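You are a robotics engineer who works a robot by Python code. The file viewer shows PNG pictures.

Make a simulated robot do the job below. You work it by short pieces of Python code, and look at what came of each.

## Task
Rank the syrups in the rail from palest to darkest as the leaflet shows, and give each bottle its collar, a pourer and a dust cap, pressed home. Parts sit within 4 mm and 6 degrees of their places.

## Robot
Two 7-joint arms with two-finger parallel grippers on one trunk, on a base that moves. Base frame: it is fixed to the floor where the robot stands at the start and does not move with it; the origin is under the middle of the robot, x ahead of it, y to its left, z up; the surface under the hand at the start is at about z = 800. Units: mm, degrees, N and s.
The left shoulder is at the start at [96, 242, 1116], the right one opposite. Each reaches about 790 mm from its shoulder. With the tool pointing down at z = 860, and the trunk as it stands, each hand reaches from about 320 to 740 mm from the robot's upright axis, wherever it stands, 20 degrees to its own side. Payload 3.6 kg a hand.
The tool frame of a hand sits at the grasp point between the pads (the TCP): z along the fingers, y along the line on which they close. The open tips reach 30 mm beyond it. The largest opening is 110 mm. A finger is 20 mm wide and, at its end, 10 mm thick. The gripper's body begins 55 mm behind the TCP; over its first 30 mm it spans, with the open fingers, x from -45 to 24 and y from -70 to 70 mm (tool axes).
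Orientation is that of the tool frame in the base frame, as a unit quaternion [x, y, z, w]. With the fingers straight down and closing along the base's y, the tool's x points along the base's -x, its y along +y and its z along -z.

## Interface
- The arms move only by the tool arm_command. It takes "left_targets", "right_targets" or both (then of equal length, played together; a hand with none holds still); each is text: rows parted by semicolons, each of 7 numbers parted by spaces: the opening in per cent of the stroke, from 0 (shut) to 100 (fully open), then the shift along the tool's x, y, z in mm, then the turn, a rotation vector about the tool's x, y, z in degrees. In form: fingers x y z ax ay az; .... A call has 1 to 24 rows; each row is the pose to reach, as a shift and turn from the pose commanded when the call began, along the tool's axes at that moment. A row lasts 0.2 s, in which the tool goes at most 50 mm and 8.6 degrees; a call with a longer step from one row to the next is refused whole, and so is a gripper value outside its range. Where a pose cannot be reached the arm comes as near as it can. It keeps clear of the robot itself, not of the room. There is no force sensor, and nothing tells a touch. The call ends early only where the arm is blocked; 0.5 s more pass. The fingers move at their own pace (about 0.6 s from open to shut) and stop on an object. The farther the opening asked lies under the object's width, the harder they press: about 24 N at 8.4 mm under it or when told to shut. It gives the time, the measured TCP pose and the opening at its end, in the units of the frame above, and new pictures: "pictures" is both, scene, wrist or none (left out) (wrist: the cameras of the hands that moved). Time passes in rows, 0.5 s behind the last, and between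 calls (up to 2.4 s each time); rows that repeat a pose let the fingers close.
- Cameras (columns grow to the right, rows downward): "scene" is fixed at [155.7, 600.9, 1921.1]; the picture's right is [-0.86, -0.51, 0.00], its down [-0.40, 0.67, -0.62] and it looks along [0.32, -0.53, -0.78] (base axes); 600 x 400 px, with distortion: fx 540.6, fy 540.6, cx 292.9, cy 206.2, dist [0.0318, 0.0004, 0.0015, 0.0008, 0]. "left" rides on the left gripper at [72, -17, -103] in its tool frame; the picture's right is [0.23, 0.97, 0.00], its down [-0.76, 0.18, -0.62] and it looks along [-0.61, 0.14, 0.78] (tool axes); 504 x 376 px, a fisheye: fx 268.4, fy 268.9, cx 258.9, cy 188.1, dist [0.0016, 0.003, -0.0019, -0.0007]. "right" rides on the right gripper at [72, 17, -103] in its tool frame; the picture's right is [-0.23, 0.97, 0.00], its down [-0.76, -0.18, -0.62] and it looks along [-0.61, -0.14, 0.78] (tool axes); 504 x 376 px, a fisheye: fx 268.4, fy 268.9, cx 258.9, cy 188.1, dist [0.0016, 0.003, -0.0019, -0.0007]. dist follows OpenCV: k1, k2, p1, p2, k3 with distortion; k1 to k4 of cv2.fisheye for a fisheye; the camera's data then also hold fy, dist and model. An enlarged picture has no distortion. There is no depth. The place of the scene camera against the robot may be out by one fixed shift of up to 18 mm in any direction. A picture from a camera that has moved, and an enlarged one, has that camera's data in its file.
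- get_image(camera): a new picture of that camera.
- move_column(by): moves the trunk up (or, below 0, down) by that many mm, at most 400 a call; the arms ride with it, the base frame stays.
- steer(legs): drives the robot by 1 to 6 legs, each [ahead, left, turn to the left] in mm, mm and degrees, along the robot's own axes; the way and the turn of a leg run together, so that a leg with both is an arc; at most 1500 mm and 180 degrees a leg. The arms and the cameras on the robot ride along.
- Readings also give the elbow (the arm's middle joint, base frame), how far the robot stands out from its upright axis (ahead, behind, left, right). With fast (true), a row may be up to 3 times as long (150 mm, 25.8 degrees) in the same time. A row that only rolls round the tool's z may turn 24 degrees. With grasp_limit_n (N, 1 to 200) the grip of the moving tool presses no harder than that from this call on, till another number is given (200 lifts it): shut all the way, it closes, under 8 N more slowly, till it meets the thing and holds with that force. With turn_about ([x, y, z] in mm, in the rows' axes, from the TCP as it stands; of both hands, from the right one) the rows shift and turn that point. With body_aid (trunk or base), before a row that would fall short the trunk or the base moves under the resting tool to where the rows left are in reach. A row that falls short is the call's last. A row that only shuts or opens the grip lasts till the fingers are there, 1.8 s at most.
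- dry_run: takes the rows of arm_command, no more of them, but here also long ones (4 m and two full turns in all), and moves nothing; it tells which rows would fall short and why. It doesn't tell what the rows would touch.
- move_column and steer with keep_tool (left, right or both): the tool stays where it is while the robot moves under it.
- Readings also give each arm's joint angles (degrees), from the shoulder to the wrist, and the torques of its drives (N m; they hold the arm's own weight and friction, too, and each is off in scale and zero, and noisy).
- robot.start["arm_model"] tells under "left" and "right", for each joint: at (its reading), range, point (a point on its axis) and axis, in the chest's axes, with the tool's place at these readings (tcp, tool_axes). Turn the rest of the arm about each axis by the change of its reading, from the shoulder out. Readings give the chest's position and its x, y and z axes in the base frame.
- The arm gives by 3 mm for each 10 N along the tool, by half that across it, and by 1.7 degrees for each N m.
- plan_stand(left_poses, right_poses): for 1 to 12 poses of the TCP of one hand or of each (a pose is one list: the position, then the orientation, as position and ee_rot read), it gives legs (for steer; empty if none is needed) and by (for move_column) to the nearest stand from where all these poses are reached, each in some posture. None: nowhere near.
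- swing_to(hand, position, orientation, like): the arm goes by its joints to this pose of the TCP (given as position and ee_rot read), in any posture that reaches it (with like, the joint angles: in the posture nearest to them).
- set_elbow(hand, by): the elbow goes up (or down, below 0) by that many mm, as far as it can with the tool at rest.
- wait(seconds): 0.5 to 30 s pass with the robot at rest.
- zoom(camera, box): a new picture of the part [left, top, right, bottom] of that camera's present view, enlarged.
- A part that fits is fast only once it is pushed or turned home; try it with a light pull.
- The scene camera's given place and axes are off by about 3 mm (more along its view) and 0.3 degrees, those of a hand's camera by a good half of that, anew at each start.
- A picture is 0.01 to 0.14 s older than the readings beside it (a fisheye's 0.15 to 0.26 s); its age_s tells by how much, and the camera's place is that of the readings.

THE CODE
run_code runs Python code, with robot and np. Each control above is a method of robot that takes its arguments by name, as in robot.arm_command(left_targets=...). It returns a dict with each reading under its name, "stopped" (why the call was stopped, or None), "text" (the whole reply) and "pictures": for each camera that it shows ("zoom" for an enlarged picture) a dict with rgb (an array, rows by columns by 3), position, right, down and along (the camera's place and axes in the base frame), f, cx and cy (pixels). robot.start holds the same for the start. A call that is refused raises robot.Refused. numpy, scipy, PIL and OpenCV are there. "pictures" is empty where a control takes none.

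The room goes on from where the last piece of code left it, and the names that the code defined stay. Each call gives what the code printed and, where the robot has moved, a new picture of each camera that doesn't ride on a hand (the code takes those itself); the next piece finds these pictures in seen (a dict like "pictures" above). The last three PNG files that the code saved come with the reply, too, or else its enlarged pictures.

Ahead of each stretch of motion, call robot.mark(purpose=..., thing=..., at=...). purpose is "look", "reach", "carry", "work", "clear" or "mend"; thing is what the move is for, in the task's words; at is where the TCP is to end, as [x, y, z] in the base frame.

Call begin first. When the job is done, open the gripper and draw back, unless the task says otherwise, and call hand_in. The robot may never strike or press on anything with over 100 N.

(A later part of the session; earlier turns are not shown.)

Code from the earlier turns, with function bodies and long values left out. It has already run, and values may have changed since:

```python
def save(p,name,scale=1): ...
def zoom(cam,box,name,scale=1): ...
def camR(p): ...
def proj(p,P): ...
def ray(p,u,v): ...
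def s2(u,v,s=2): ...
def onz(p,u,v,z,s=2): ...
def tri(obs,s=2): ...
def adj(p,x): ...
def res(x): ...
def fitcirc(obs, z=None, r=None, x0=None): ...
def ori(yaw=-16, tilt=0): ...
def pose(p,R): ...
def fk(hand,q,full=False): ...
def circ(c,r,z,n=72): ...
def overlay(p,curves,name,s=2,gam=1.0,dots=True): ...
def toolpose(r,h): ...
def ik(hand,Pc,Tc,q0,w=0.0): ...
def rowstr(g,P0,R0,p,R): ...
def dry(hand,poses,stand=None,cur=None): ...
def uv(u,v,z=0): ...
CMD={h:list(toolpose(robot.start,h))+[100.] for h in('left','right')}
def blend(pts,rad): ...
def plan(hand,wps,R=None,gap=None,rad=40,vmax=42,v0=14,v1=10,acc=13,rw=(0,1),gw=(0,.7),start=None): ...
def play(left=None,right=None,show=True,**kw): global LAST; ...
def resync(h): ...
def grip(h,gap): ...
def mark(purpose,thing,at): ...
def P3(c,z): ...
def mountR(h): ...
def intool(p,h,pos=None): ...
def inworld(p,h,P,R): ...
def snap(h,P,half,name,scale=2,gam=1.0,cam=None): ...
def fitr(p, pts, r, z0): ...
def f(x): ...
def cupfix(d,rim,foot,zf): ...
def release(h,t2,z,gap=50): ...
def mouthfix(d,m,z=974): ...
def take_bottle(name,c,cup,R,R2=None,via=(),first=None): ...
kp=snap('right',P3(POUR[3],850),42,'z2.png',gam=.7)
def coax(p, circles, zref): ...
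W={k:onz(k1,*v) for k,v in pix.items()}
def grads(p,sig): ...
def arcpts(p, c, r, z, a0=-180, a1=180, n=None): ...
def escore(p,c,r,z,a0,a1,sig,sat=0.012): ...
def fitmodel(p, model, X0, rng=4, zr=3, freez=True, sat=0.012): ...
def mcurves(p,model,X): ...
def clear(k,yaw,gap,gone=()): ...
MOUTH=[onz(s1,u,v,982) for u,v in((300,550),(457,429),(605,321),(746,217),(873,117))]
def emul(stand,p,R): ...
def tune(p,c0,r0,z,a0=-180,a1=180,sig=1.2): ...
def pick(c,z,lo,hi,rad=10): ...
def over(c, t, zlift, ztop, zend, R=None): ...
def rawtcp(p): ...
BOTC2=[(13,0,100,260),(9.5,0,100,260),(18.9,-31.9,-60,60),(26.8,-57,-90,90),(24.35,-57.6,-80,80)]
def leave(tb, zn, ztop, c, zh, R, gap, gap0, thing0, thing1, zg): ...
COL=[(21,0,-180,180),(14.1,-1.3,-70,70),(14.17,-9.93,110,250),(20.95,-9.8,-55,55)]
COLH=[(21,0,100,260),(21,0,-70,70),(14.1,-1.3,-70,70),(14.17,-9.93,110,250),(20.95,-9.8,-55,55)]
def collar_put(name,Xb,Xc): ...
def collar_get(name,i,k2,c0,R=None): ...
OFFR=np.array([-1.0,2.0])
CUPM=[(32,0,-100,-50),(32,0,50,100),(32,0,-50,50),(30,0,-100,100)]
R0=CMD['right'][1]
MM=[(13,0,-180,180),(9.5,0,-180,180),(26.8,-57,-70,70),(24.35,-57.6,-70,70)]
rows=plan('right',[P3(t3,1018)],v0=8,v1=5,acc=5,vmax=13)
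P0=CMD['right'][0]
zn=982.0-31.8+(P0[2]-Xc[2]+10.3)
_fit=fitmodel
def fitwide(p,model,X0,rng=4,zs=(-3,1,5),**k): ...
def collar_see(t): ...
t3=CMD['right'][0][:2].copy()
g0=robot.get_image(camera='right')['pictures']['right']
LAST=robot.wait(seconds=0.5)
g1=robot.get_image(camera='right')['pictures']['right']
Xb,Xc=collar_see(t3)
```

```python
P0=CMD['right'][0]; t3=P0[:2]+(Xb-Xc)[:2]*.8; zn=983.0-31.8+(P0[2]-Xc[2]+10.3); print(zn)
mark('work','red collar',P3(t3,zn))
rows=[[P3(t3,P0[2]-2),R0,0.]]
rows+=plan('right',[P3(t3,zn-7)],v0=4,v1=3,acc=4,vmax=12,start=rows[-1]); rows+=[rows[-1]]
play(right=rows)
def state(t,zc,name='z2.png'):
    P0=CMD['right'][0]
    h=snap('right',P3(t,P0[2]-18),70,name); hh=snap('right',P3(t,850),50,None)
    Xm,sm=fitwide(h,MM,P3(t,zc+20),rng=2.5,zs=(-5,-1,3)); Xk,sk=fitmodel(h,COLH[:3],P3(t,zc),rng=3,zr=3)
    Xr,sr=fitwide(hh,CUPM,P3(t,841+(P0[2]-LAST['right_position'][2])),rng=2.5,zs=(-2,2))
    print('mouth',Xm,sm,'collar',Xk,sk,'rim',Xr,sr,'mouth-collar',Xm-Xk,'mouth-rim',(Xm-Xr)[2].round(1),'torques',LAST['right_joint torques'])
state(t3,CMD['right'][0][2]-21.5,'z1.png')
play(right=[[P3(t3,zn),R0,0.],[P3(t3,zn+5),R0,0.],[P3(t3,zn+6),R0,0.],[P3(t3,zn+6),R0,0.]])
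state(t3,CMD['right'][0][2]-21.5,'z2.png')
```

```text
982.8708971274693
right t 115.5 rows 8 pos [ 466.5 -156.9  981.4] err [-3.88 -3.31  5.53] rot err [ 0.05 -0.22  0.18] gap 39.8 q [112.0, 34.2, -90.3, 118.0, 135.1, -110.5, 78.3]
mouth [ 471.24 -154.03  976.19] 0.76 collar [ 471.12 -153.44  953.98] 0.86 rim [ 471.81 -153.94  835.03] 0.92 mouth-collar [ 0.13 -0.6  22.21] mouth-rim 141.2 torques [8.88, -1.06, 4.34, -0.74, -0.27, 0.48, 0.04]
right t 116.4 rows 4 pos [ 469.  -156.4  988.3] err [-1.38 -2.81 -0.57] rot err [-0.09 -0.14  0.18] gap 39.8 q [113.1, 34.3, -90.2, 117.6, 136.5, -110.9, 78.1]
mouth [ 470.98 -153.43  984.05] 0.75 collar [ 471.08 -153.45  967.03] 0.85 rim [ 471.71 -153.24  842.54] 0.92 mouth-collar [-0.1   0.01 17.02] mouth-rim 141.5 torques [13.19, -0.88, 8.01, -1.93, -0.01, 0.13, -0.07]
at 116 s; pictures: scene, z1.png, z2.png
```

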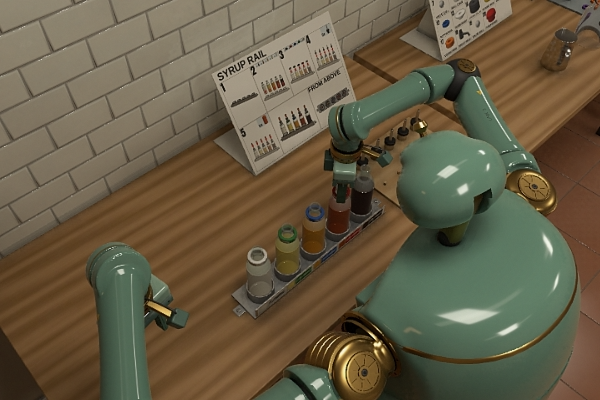

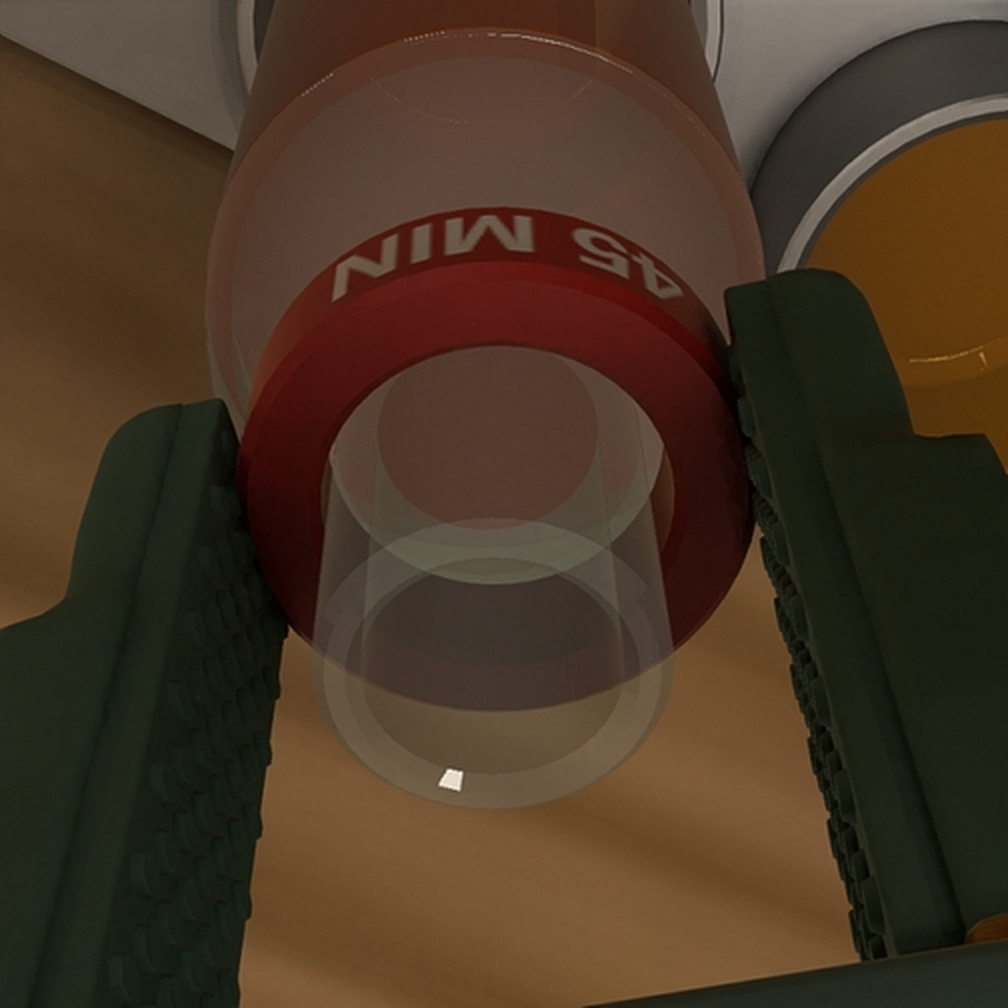

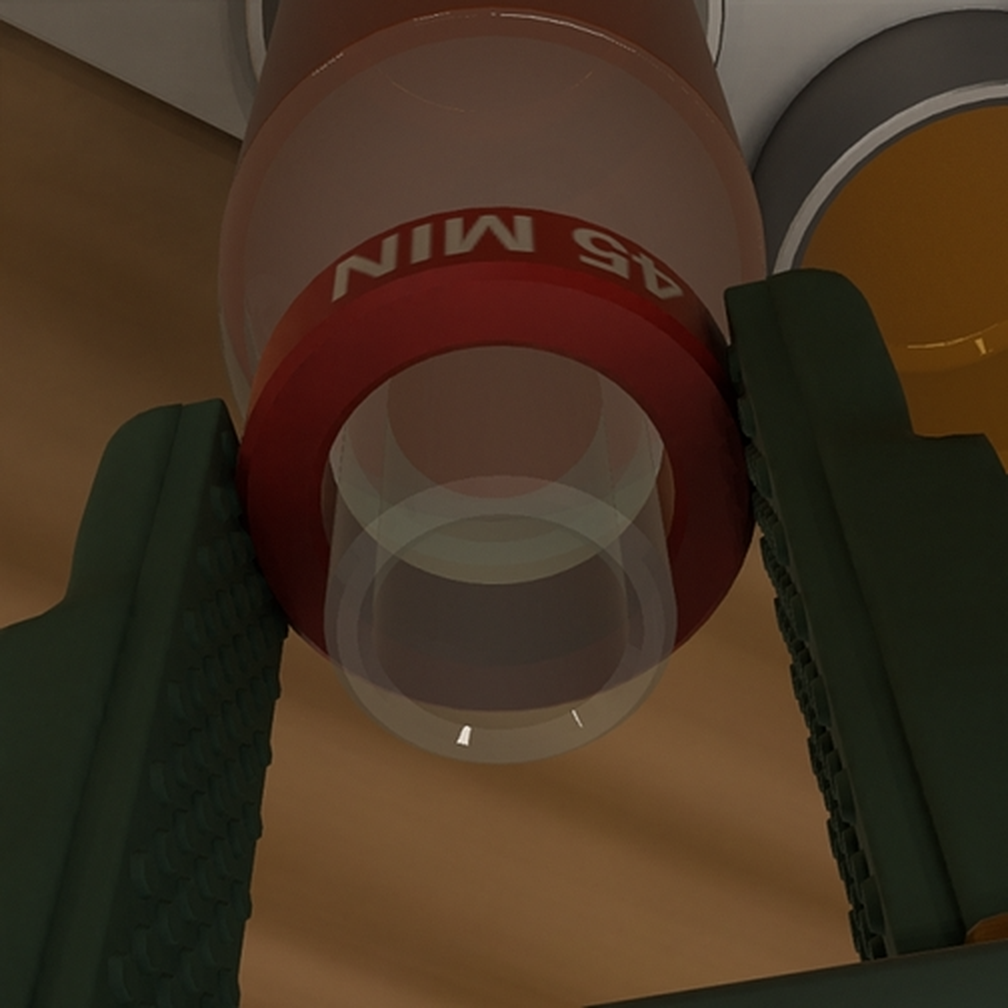

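```python
t3=CMD['right'][0][:2].copy(); zn=983.0
rows=[[P3(t3,z),R0,0.] for z in (zn,zn-5,zn-9,zn-11.5,zn-11.5)]
play(right=rows)
state(t3,CMD['right'][0][2]-21.5,'z1.png')
play(right=[[P3(t3,z),R0,0.] for z in (zn-4,zn+2,zn+5,zn+5)])
state(t3,CMD['right'][0][2]-21.5,'z2.png')
```

```text
right t 117.8 rows 5 pos [ 469.2 -158.3  980. ] err [-1.18 -4.71  8.5 ] rot err [-0.12 -0.5   0.07] gap 39.8 q [111.8, 34.3, -90.5, 117.8, 134.4, -110.2, 77.9]
mouth [ 469.64 -152.68  974.39] 0.73 collar [ 471.15 -153.38  951.53] 0.85 rim [ 469.95 -153.18  832.64] 0.92 mouth-collar [-1.51  0.7  22.86] mouth-rim 141.8 torques [5.67, -2.64, 1.3, -0.45, 0.14, 0.78, 0.05]
right t 118.7 rows 4 pos [ 468.3 -158.   988.7] err [-2.08 -4.41  0.7 ] rot err [-0.11 -0.02  0.07] gap 39.9 q [113.3, 34.2, -90.6, 117.6, 136.3, -110.5, 77.9]
mouth [ 469.96 -153.1   983.74] 0.75 collar [ 471.2  -153.41  967.92] 0.85 rim [ 470.76 -153.02  841.3 ] 0.92 mouth-collar [-1.24  0.32 15.82] mouth-rim 142.4 torques [12.95, -1.18, 8.0, -1.79, 0.01, 0.17, -0.03]
at 119 s; pictures: scene, z1.png, z2.png
```

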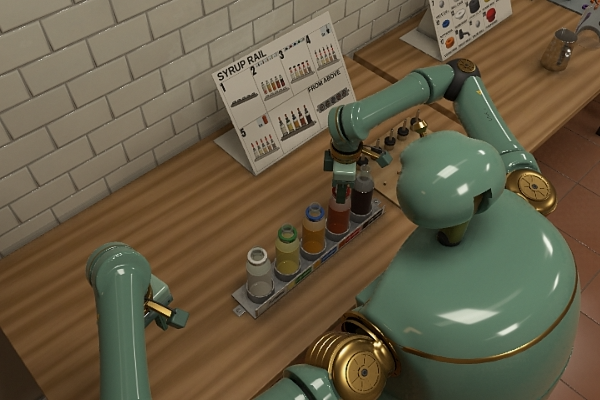

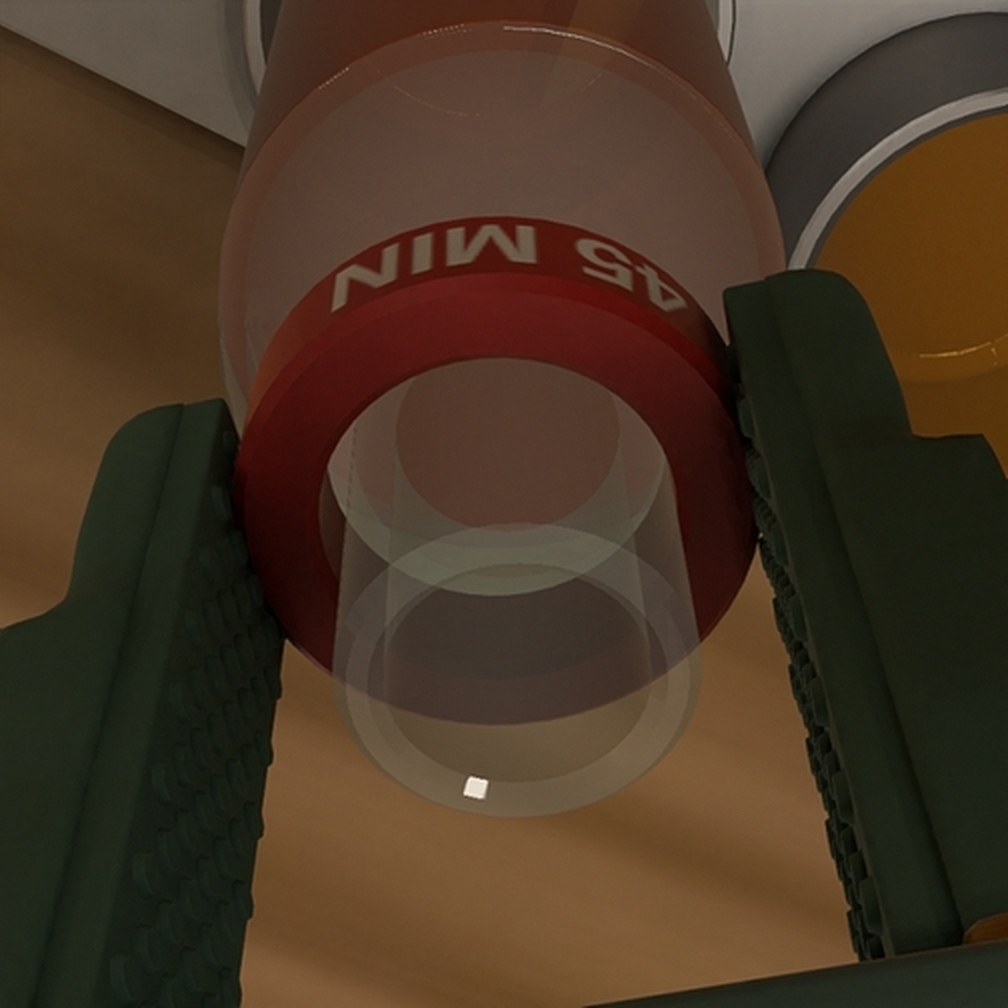

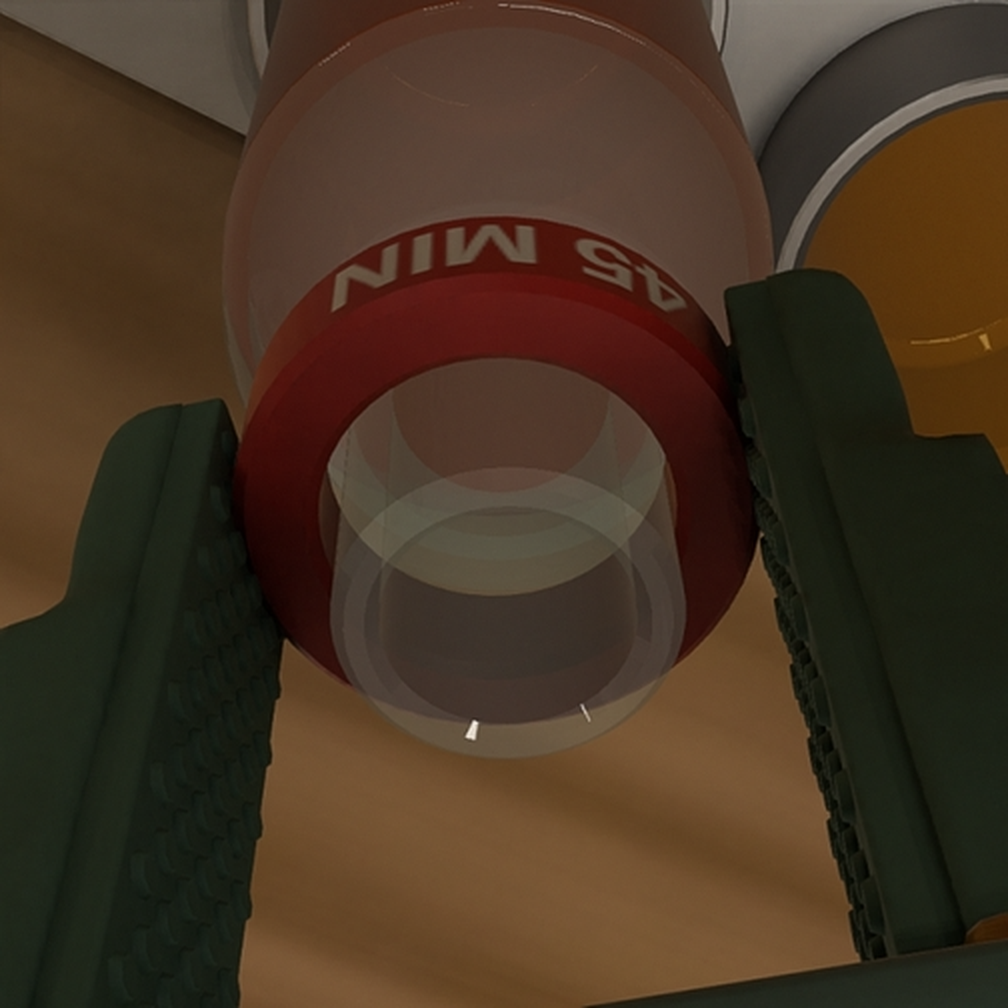

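```python
def settle(rows):
    # ease the last step out so that the next picture shows the hand at rest
    p,R,g=rows[-1]; q=rows[-2][0] if len(rows)>1 else p
    return rows[:-1]+[[p+(q-p)*.06,R,g],[p,R,g]]
def leave(tb,zn,ztop,c,zh,R,gap,gap0,thing0,thing1,zg,pre=()):
    R0=CMD['right'][1]; tb=np.array(tb[:2]); c=np.array(c[:2])
    rel=list(pre)+[[P3(tb,zn),R0,0.],[P3(tb,zn),R0,gap0/1.1]]
    d=tb-c; L=np.linalg.norm(d); d/=L; room=np.linalg.norm(c-MOUTH[4][:2])-95; mid=c+d*min(room,L-60,110)
    rows=settle(plan('right',[P3(tb,ztop),P3(mid,ztop),P3(c,zh+45),P3(c,zh)],R,gap=gap,rad=[22,40,25],v0=16,v1=9,vmax=47,rw=(.15,.9),start=rel[-1]))
    k=next(i for i,r in enumerate(rows) if r[0][2]>ztop-22)+1
    mark('clear',thing0,rows[k-1][0]); play(right=rel+rows[:k],show=False)
    mark('reach',thing1,P3(c,zg)); play(right=rows[k:])
def collar_get(name,i,k2,c0,R=None):
    X,sc=fitmodel(k2,COL,P3(c0,821),rng=7,zr=4); print('collar',X,sc); assert sc>.55
    pick(X[:2],843,39,44)
    t=MOUTH[i][:2]+OFFR
    mark('carry',name,P3(t,981))
    play(right=settle(over(X,t,905,1046,1021,R)))
    return collar_see(t)
c=W['black'][:2]+[1.5,0]
leave(t3,981.5,1040,c,880,ori(0),54,54,'red collar','black collar',843)
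k2=snap('right',P3(c,818),62,'z2.png',gam=.85)
OFFR=np.array([0.,2.5])
Xb,Xc=collar_get('black collar',4,k2,c)
```

```text
right t 123.2 rows 12 pos [ 351.5 -470.1  878.4] err [ 0.96 -5.8  -1.6 ] rot err [-0.11 -0.    0.11] gap 54.0 q [101.9, 87.9, -98.5, 116.1, 116.0, -98.5, 42.4]
collar [ 349.62 -463.09  820.42] 0.89
right t 125.0 rows 4 pos [ 348.6 -467.1  843.4] err [-1.02 -4.01  0.4 ] rot err [-0.11  0.11  0.11] gap 40.1 q [97.4, 86.7, -100.7, 115.2, 109.6, -90.6, 40.0]
right t 127.8 rows 13 pos [ 445.9 -239.6 1018.2] err [-3.75 -3.34 -2.8 ] rot err [-0.11  0.11  0.11] gap 40.1 q [118.2, 49.0, -91.4, 120.3, 142.8, -115.3, 93.7]
bottle [ 450.59 -235.1   981.  ] 0.75 collar [ 448.92 -236.26  998.37] 0.9 rel [ -0.73  -0.   -22.63] shift [1.67 1.16]
at 128 s; pictures: scene, z2.png, z1.png
```

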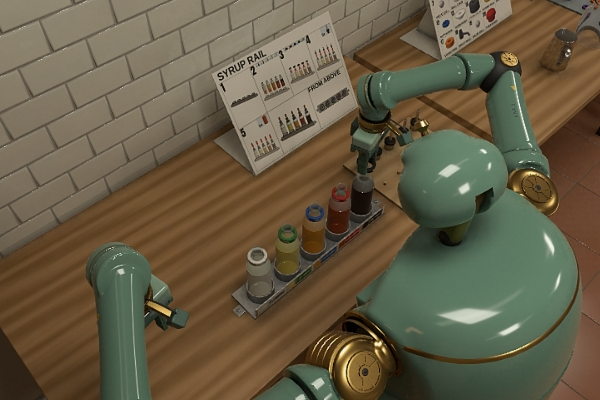

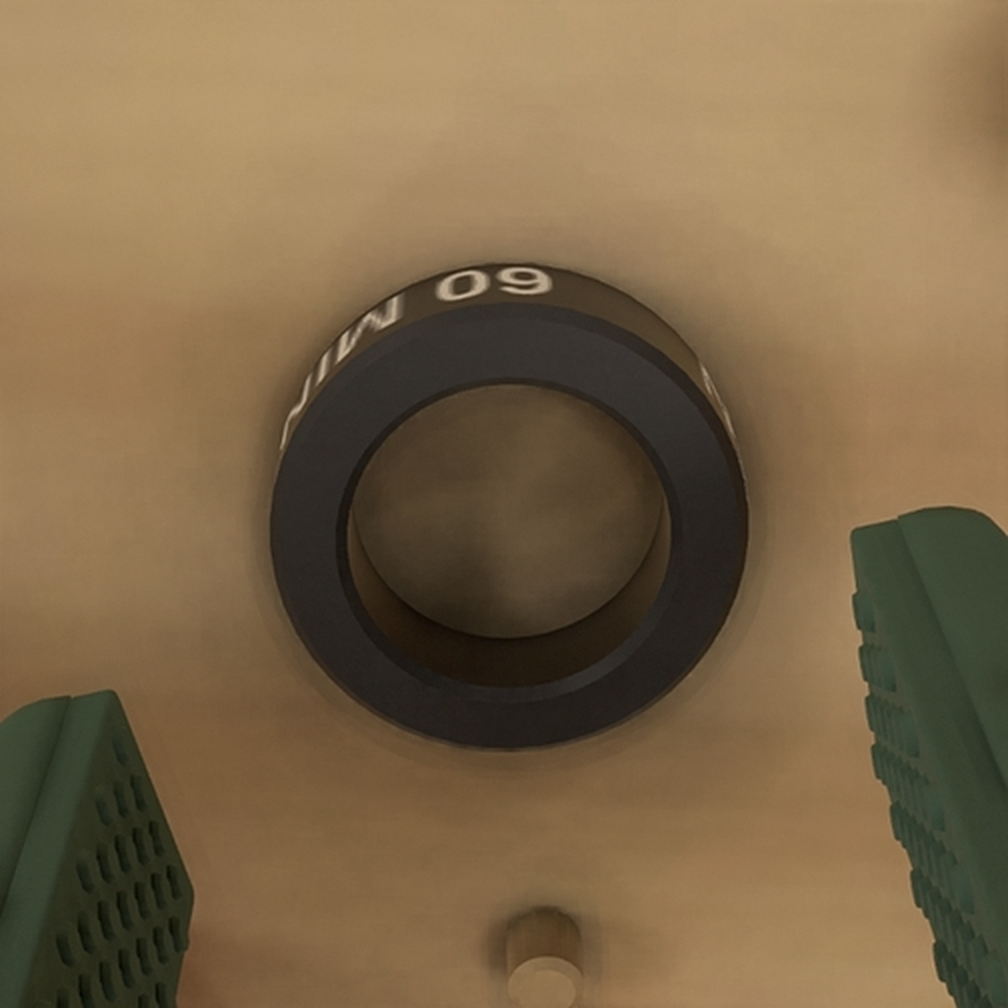

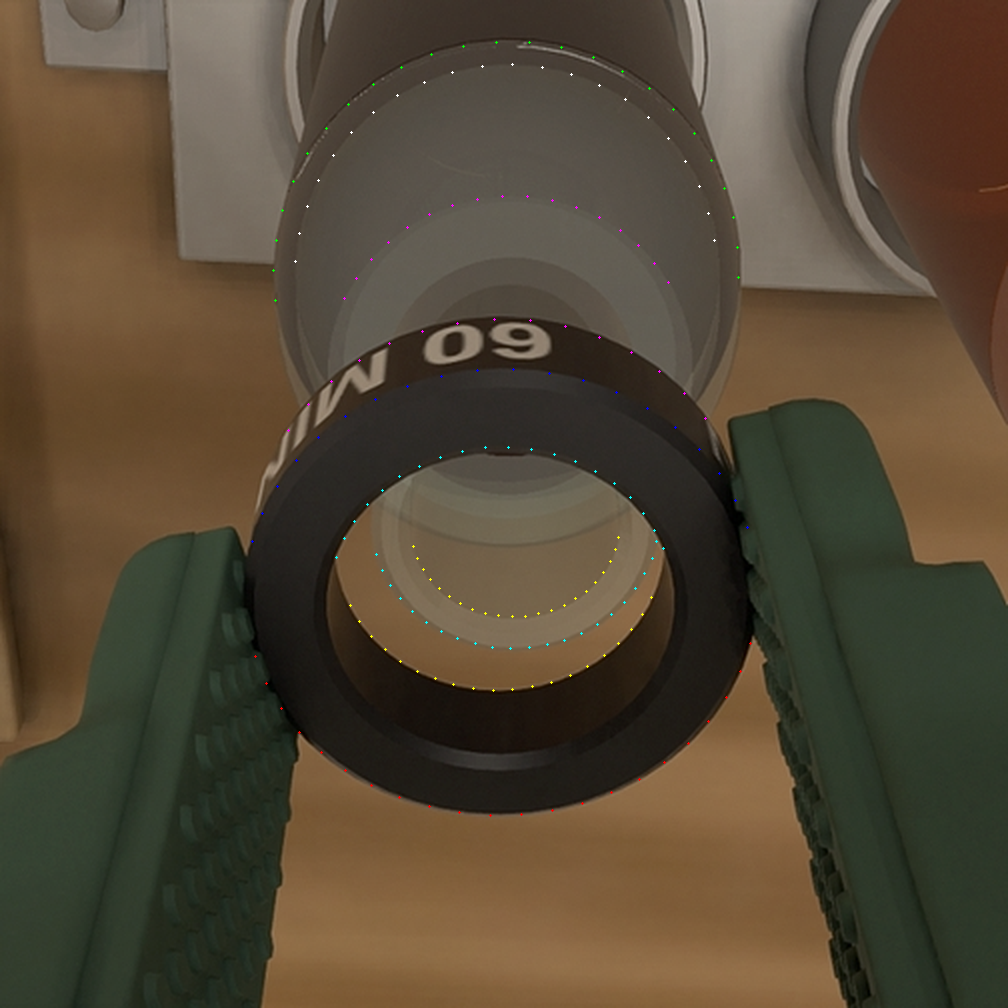

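```python
P0=CMD['right'][0]; R0=CMD['right'][1]; t3=P0[:2]+(Xb-Xc)[:2]; zn=Xb[2]-32+(P0[2]-Xc[2]+9.9); print(zn)
mark('work','black collar',P3(t3,zn))
rows=[[P3(t3,P0[2]-2),R0,0.]]
rows+=plan('right',[P3(t3,zn-6)],v0=4,v1=3,acc=4,vmax=12,start=rows[-1]); rows+=[[P3(t3,z),R0,0.] for z in (zn-6,zn,zn+3.8,zn+4)]
play(right=rows)
state(t3,CMD['right'][0][2]-22.3,'z1.png')
```

```text
981.527634934294
right t 130.3 rows 11 pos [ 448.  -238.5  984.1] err [-3.32 -3.4  -1.43] rot err [-0.11  0.11  0.23] gap 40.1 q [113.1, 49.3, -92.1, 121.7, 135.8, -111.8, 92.6]
mouth [ 448.99 -235.11  984.53] 0.74 collar [ 450.7  -235.25  962.94] 0.85 rim [ 447.9  -235.35  843.08] 0.92 mouth-collar [-1.71  0.15 21.59] mouth-rim 141.5 torques [11.97, -0.93, 7.88, -1.5, 0.02, 0.14, -0.07]
at 130 s; pictures: scene, z1.png
```

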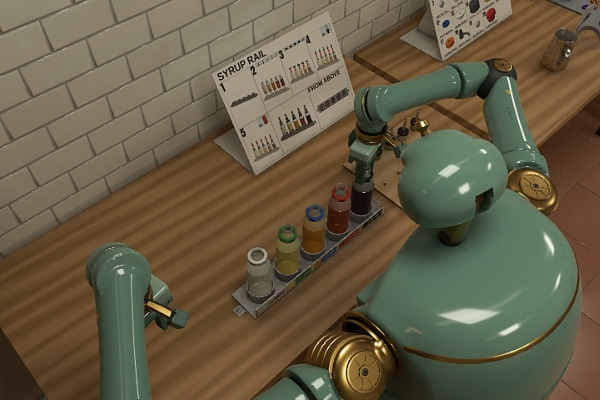

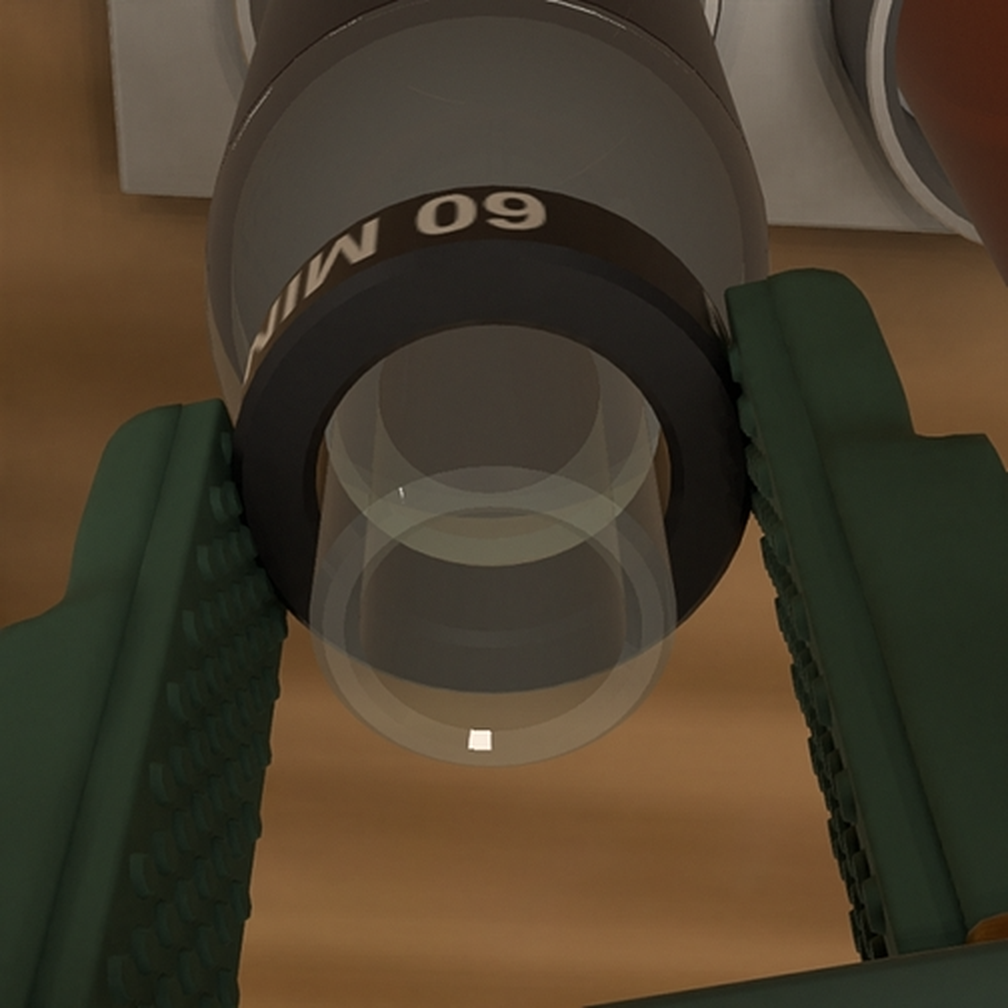

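```python
LAST=robot.wait(seconds=0.5); print(LAST['right_position'],CMD['right'][0])
state(t3,CMD['right'][0][2]-22.3,'z1.png')
```

```text
[448.0, -238.6, 984.2] [ 451.32 -235.1   985.53]
mouth [ 449.48 -234.42  983.17] 0.74 collar [ 450.85 -235.21  962.62] 0.85 rim [ 448.4 -234.7  841.7] 0.92 mouth-collar [-1.37  0.79 20.55] mouth-rim 141.5 torques [11.89, -1.48, 7.9, -1.57, -0.06, 0.2, -0.05]
at 131 s; pictures: scene, z1.png
```

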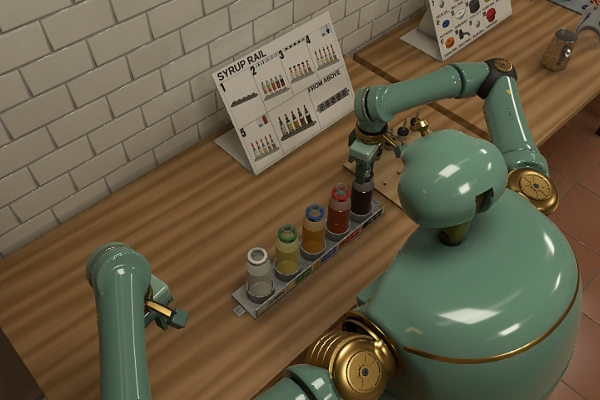

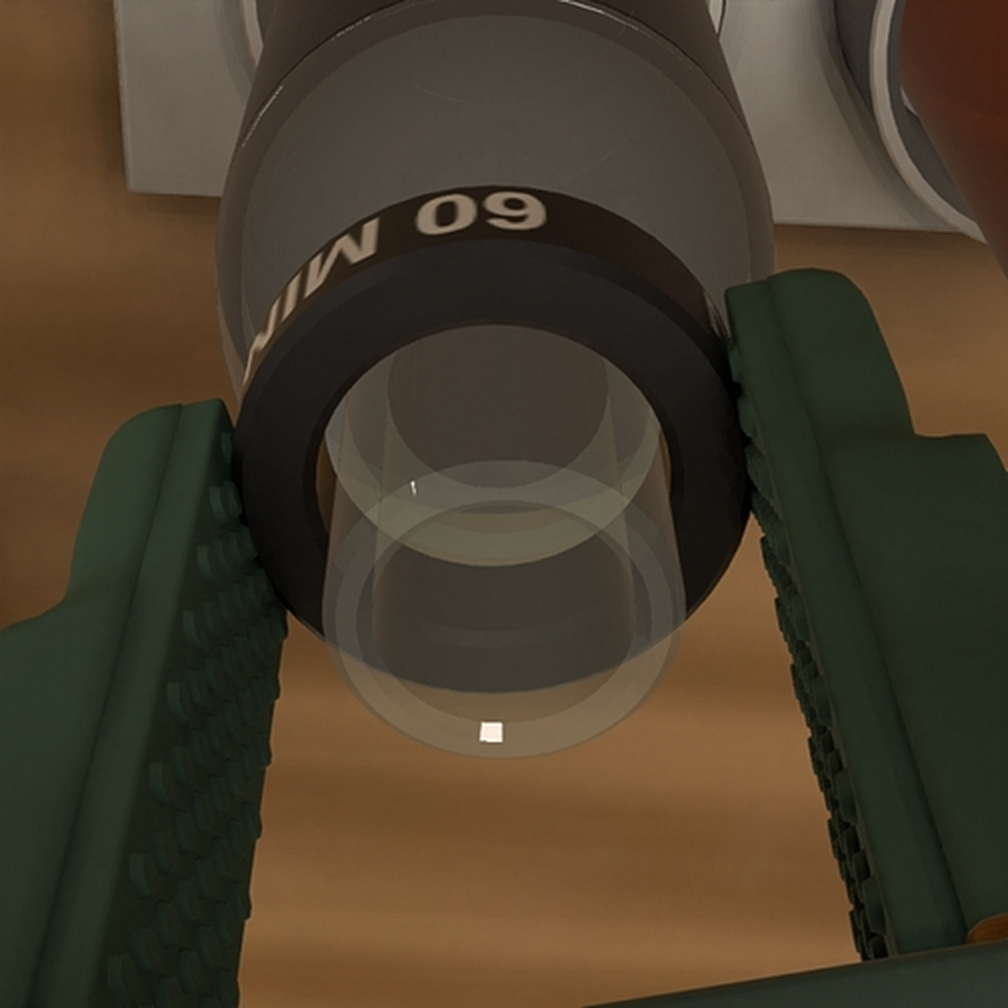

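```python
def settle(rows): return rows
def rest():
    global LAST
    LAST=robot.wait(seconds=0.5)
c=W['p1'][:2]+[1.2,1.0]
leave(t3,982.7,1040,c,922,ori(0),26,54,'black collar','pourer',872)
rest()
k2=snap('right',P3(c,850),50,'z1.png',gam=.7)
s2_=snap('scene',P3(MOUTH[2],950),70,'z2.png',gam=.8)
```

```text
right t 134.2 rows 7 pos [ 510.  -388.3  920.6] err [-3.64 -5.75 -1.4 ] rot err [-0.11  0.    0.11] gap 25.9 q [100.0, 56.1, -87.3, 96.6, 124.6, -110.8, 60.2]
at 135 s; pictures: scene, z1.png, z2.png
```

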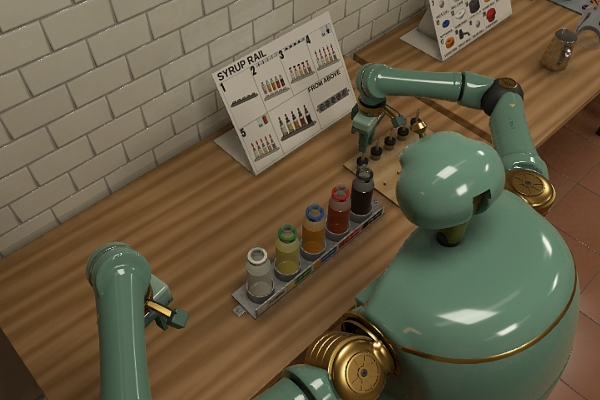

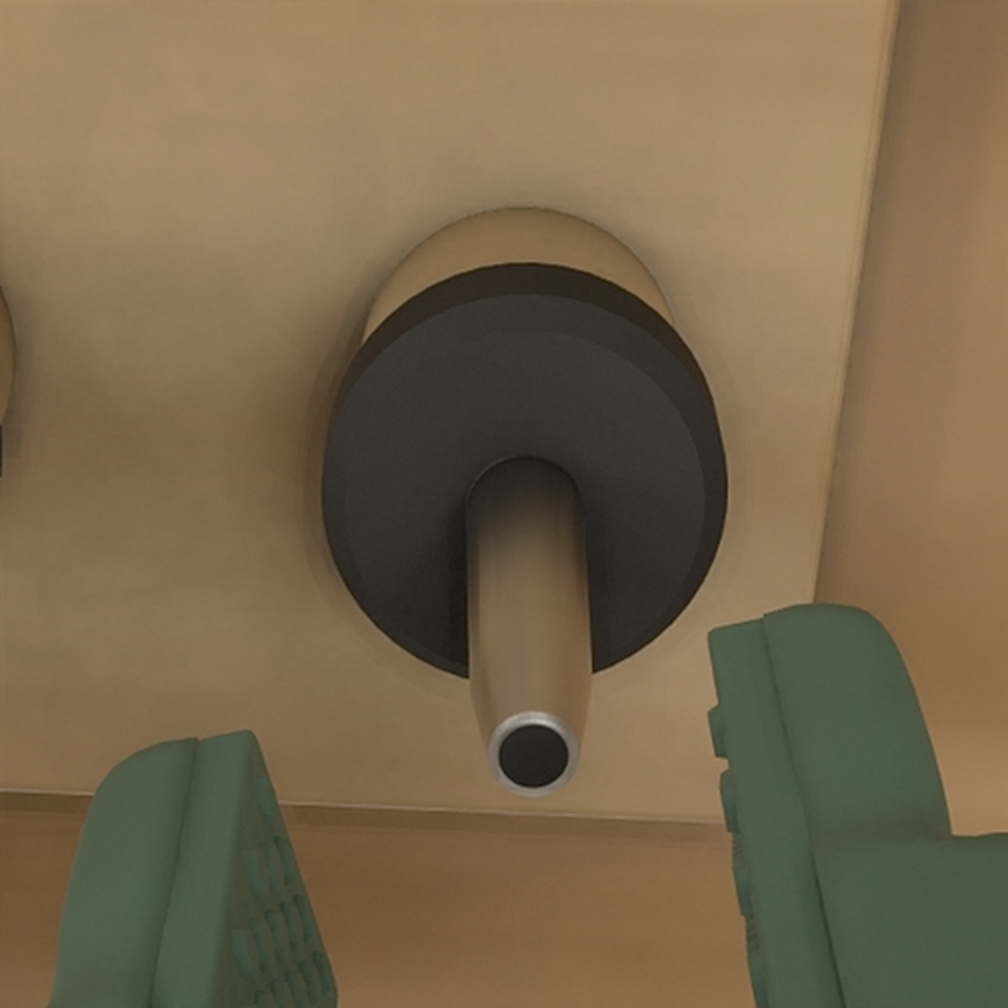

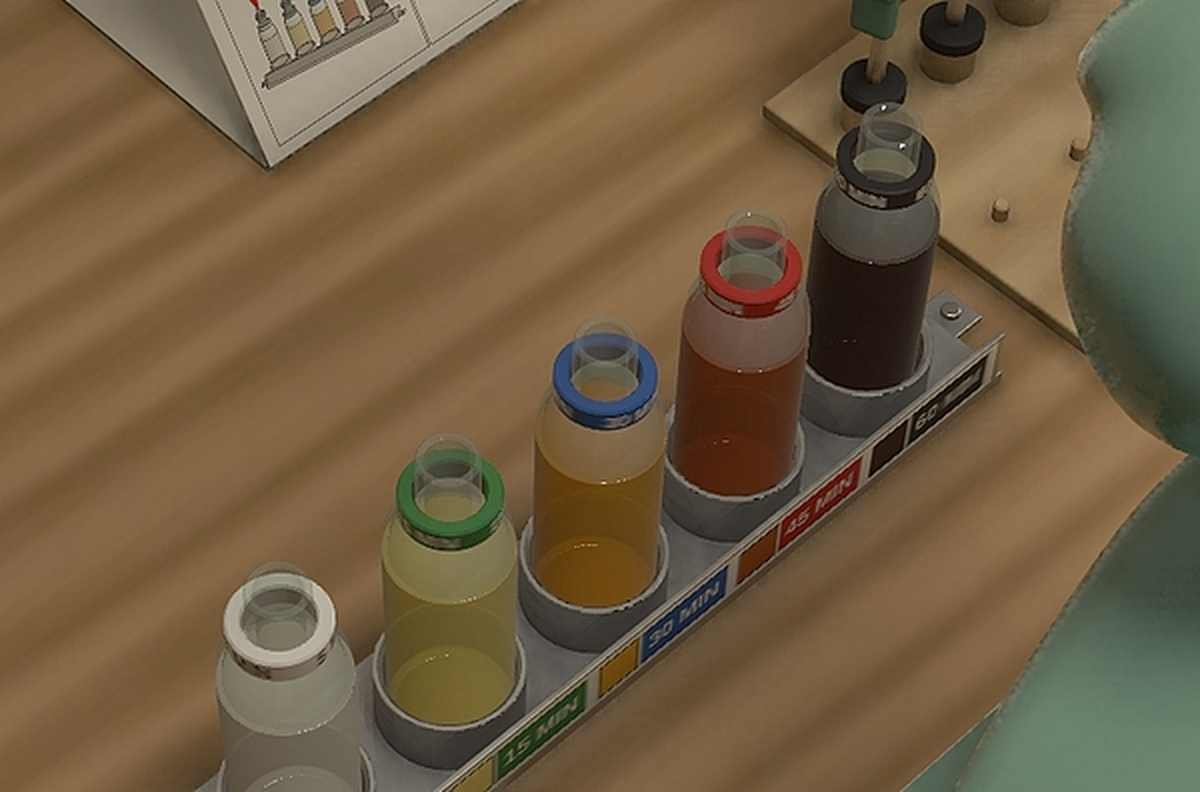

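```python
cx=coax(k2,{'fltop':[(321,495),(370,368),(524,294),(675,360),(728,490),(680,618),(600,671),(455,674),(370,622)],
'flbot':[(345,375),(420,295),(524,263),(630,292),(700,365)],
'flflat':[(345,510),(390,395),(524,331),(660,390),(705,500),(660,620),(400,625)],
'spoutfoot':[(467,515),(485,472),(524,457),(564,472),(582,510)],
'tip':[(489,754),(533,711),(579,754),(534,797)],
'holderfoot':[(385,295),(440,235),(523,207),(610,235),(660,293)]},839.5)
print(cx)
for z in (838,840,842): print(z,fitcirc([(k2,[(321,495),(370,368),(524,294),(675,360),(728,490),(680,618),(600,671),(455,674),(370,622)])],z=z)[0],fitcirc([(kp,[(364,450),(405,380),(488,352),(570,380),(614,450),(570,528),(410,528)])],z=z)[0])
```

```text
(array([ 515.28, -381.24]), {'fltop': array([ 16.01, 839.5 ]), 'flbot': array([ 16.08, 832.38]), 'flflat': array([ 14.01, 841.62]), 'spoutfoot': array([  4.49, 841.76]), 'tip': array([  3.05, 881.01]), 'holderfoot': array([ 13.53, 809.95])}, np.float64(0.23))
838 [ 515.89 -381.4    16.14  838.  ] [ 467.47 -551.37   15.82  838.  ]
840 [ 515.07 -381.25   15.97  840.  ] [ 466.16 -550.67   15.72  840.  ]
842 [ 514.25 -381.11   15.8   842.  ] [ 464.85 -549.98   15.62  842.  ]
at 135 s; pictures: none, as the robot has not moved
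```

```python
PB=[(16,0,-160,160),(16.05,-7.1,-65,65),(14,2.15,-150,150),(3.05,41.5,-180,180),(4.5,2.25,-80,80)]
def over(c,t,zlift,ztop,zend,R=None):
    c=np.array(c[:2]); t=np.array(t[:2]); d=t-c; L=np.linalg.norm(d); d/=L
    room=np.linalg.norm(c-MOUTH[4][:2])-100
    mid=c+d*min(room,L-60,110)
    return plan('right',[P3(c,zlift),P3(mid,ztop),P3(t,ztop),P3(t,zend)],R,rad=[25,40,14],v0=11,v1=8,vmax=46,rw=(.15,.9))
X,sc=fitmodel(k2,PB,P3(c,839.5),rng=5,zr=3); print(X,sc); assert sc>.55
pick(X[:2],X[2]+33.0,6,10.5)
BPOS=[np.array(a) for a in ((541.6,91.8),(517.5,8.5),(494.4,-72.8),(470.4,-153.3),(449.6,-234.6))]
t=BPOS[0]
mark('carry','pourer',P3(t,1022))
play(right=over(X,t,945,1070,1054))
rest()
h1=snap('right',P3(t,995),55,'z1.png',gam=.7)
```

```text
[ 514.89 -381.28  840.14] 0.82
right t 136.2 rows 5 pos [ 510.9 -386.2  871.6] err [-3.99 -4.92 -1.54] rot err [ 0.   -0.34  0.  ] gap 8.1 q [93.3, 55.7, -87.0, 96.3, 116.6, -103.6, 56.8]
right t 140.0 rows 17 pos [ 537.5   87.1 1052.7] err [-4.1 -4.7 -1.3] rot err [ 0.   -0.11  0.11] gap 7.8 q [125.3, -14.0, -92.3, 70.1, 149.1, -110.0, 103.0]
at 140 s; pictures: scene, z1.png
```

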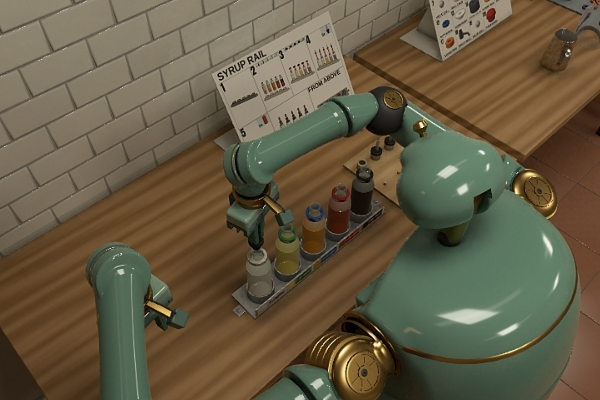

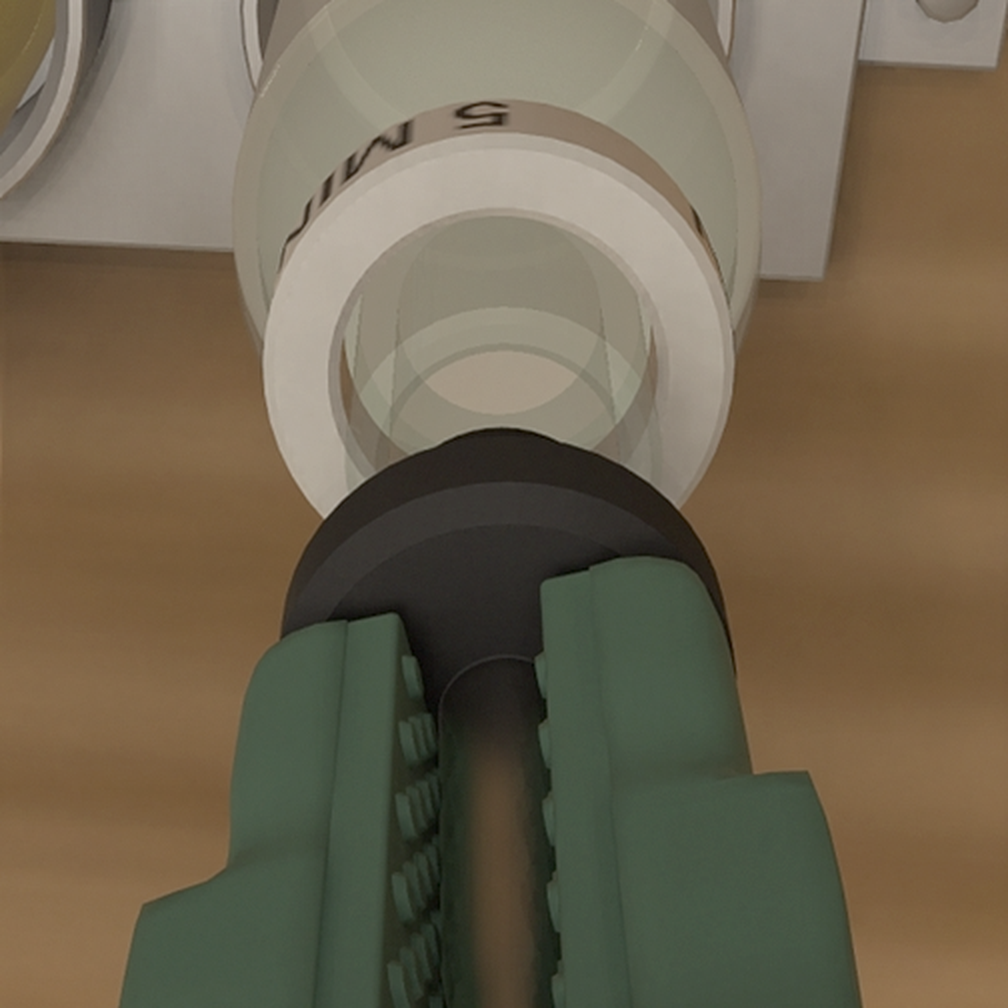

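```python
PH=[(16,0,-75,75),(16.05,-7.1,-75,-20),(16.05,-7.1,20,75),(14,2.15,-60,40),(4.5,2.25,-70,30)]
BOTP=[(13,0,-80,80),(9.5,0,-80,80),(26.8,-57,-105,105),(24.35,-57.6,-90,90)]
P0=CMD['right'][0]
Xp,sp=fitmodel(h1,PH,P0-[0,0,33],rng=2.5,zr=2.5); Xb,sb=fitwide(h1,BOTP,P3(t,981),rng=5,zs=(-2,2))
Xk,sk=fitmodel(h1,[(21,0,-120,120),(14.1,-1.3,-70,70),(20.95,-9.8,-55,55)],P3(Xb,Xb[2]-22.2),rng=3,zr=3)
print('pourer',Xp,sp,Xp-P0,'bottle',Xb,sb,'collar',Xk,sk)
overlay(h1,mcurves(h1,BOTP,Xb)+mcurves(h1,PH,Xp),'z1.png',gam=.7)
h1b=snap('right',P0,50,'z2.png',gam=.7)
s2_=snap('scene',P3(MOUTH[0],1000),18,'z3.png',gam=.6)
for L in (14,16,18,20,22): print(L,fitcirc([(h1,[(437,446),(465,433),(500,428),(535,432),(560,443)])],z=Xp[2]-7.1-L)[0]-[Xp[0],Xp[1],0,0], np.linalg.norm(onz(h1,500,428,Xp[2]-7.1-L)[:2]-Xp[:2]))
```

```text
pourer [ 542.3    91.83 1019.29] 0.8 [  0.7    0.03 -34.71] bottle [541.11  92.53 982.93] 0.58 collar [542.45  91.9  959.7 ] 0.84
14 [ -2.16   0.45   8.65 998.19] 10.832048370983978
16 [ -1.24   0.27   8.76 996.19] 10.002261033342409
18 [ -0.32   0.09   8.87 994.19] 9.172522182848448
20 [  0.6   -0.1    8.98 992.19] 8.342846286401038
22 [  1.52  -0.28   9.09 990.19] 7.51325419975459
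at 140 s; pictures: z1.png, z2.png, z3.png
```

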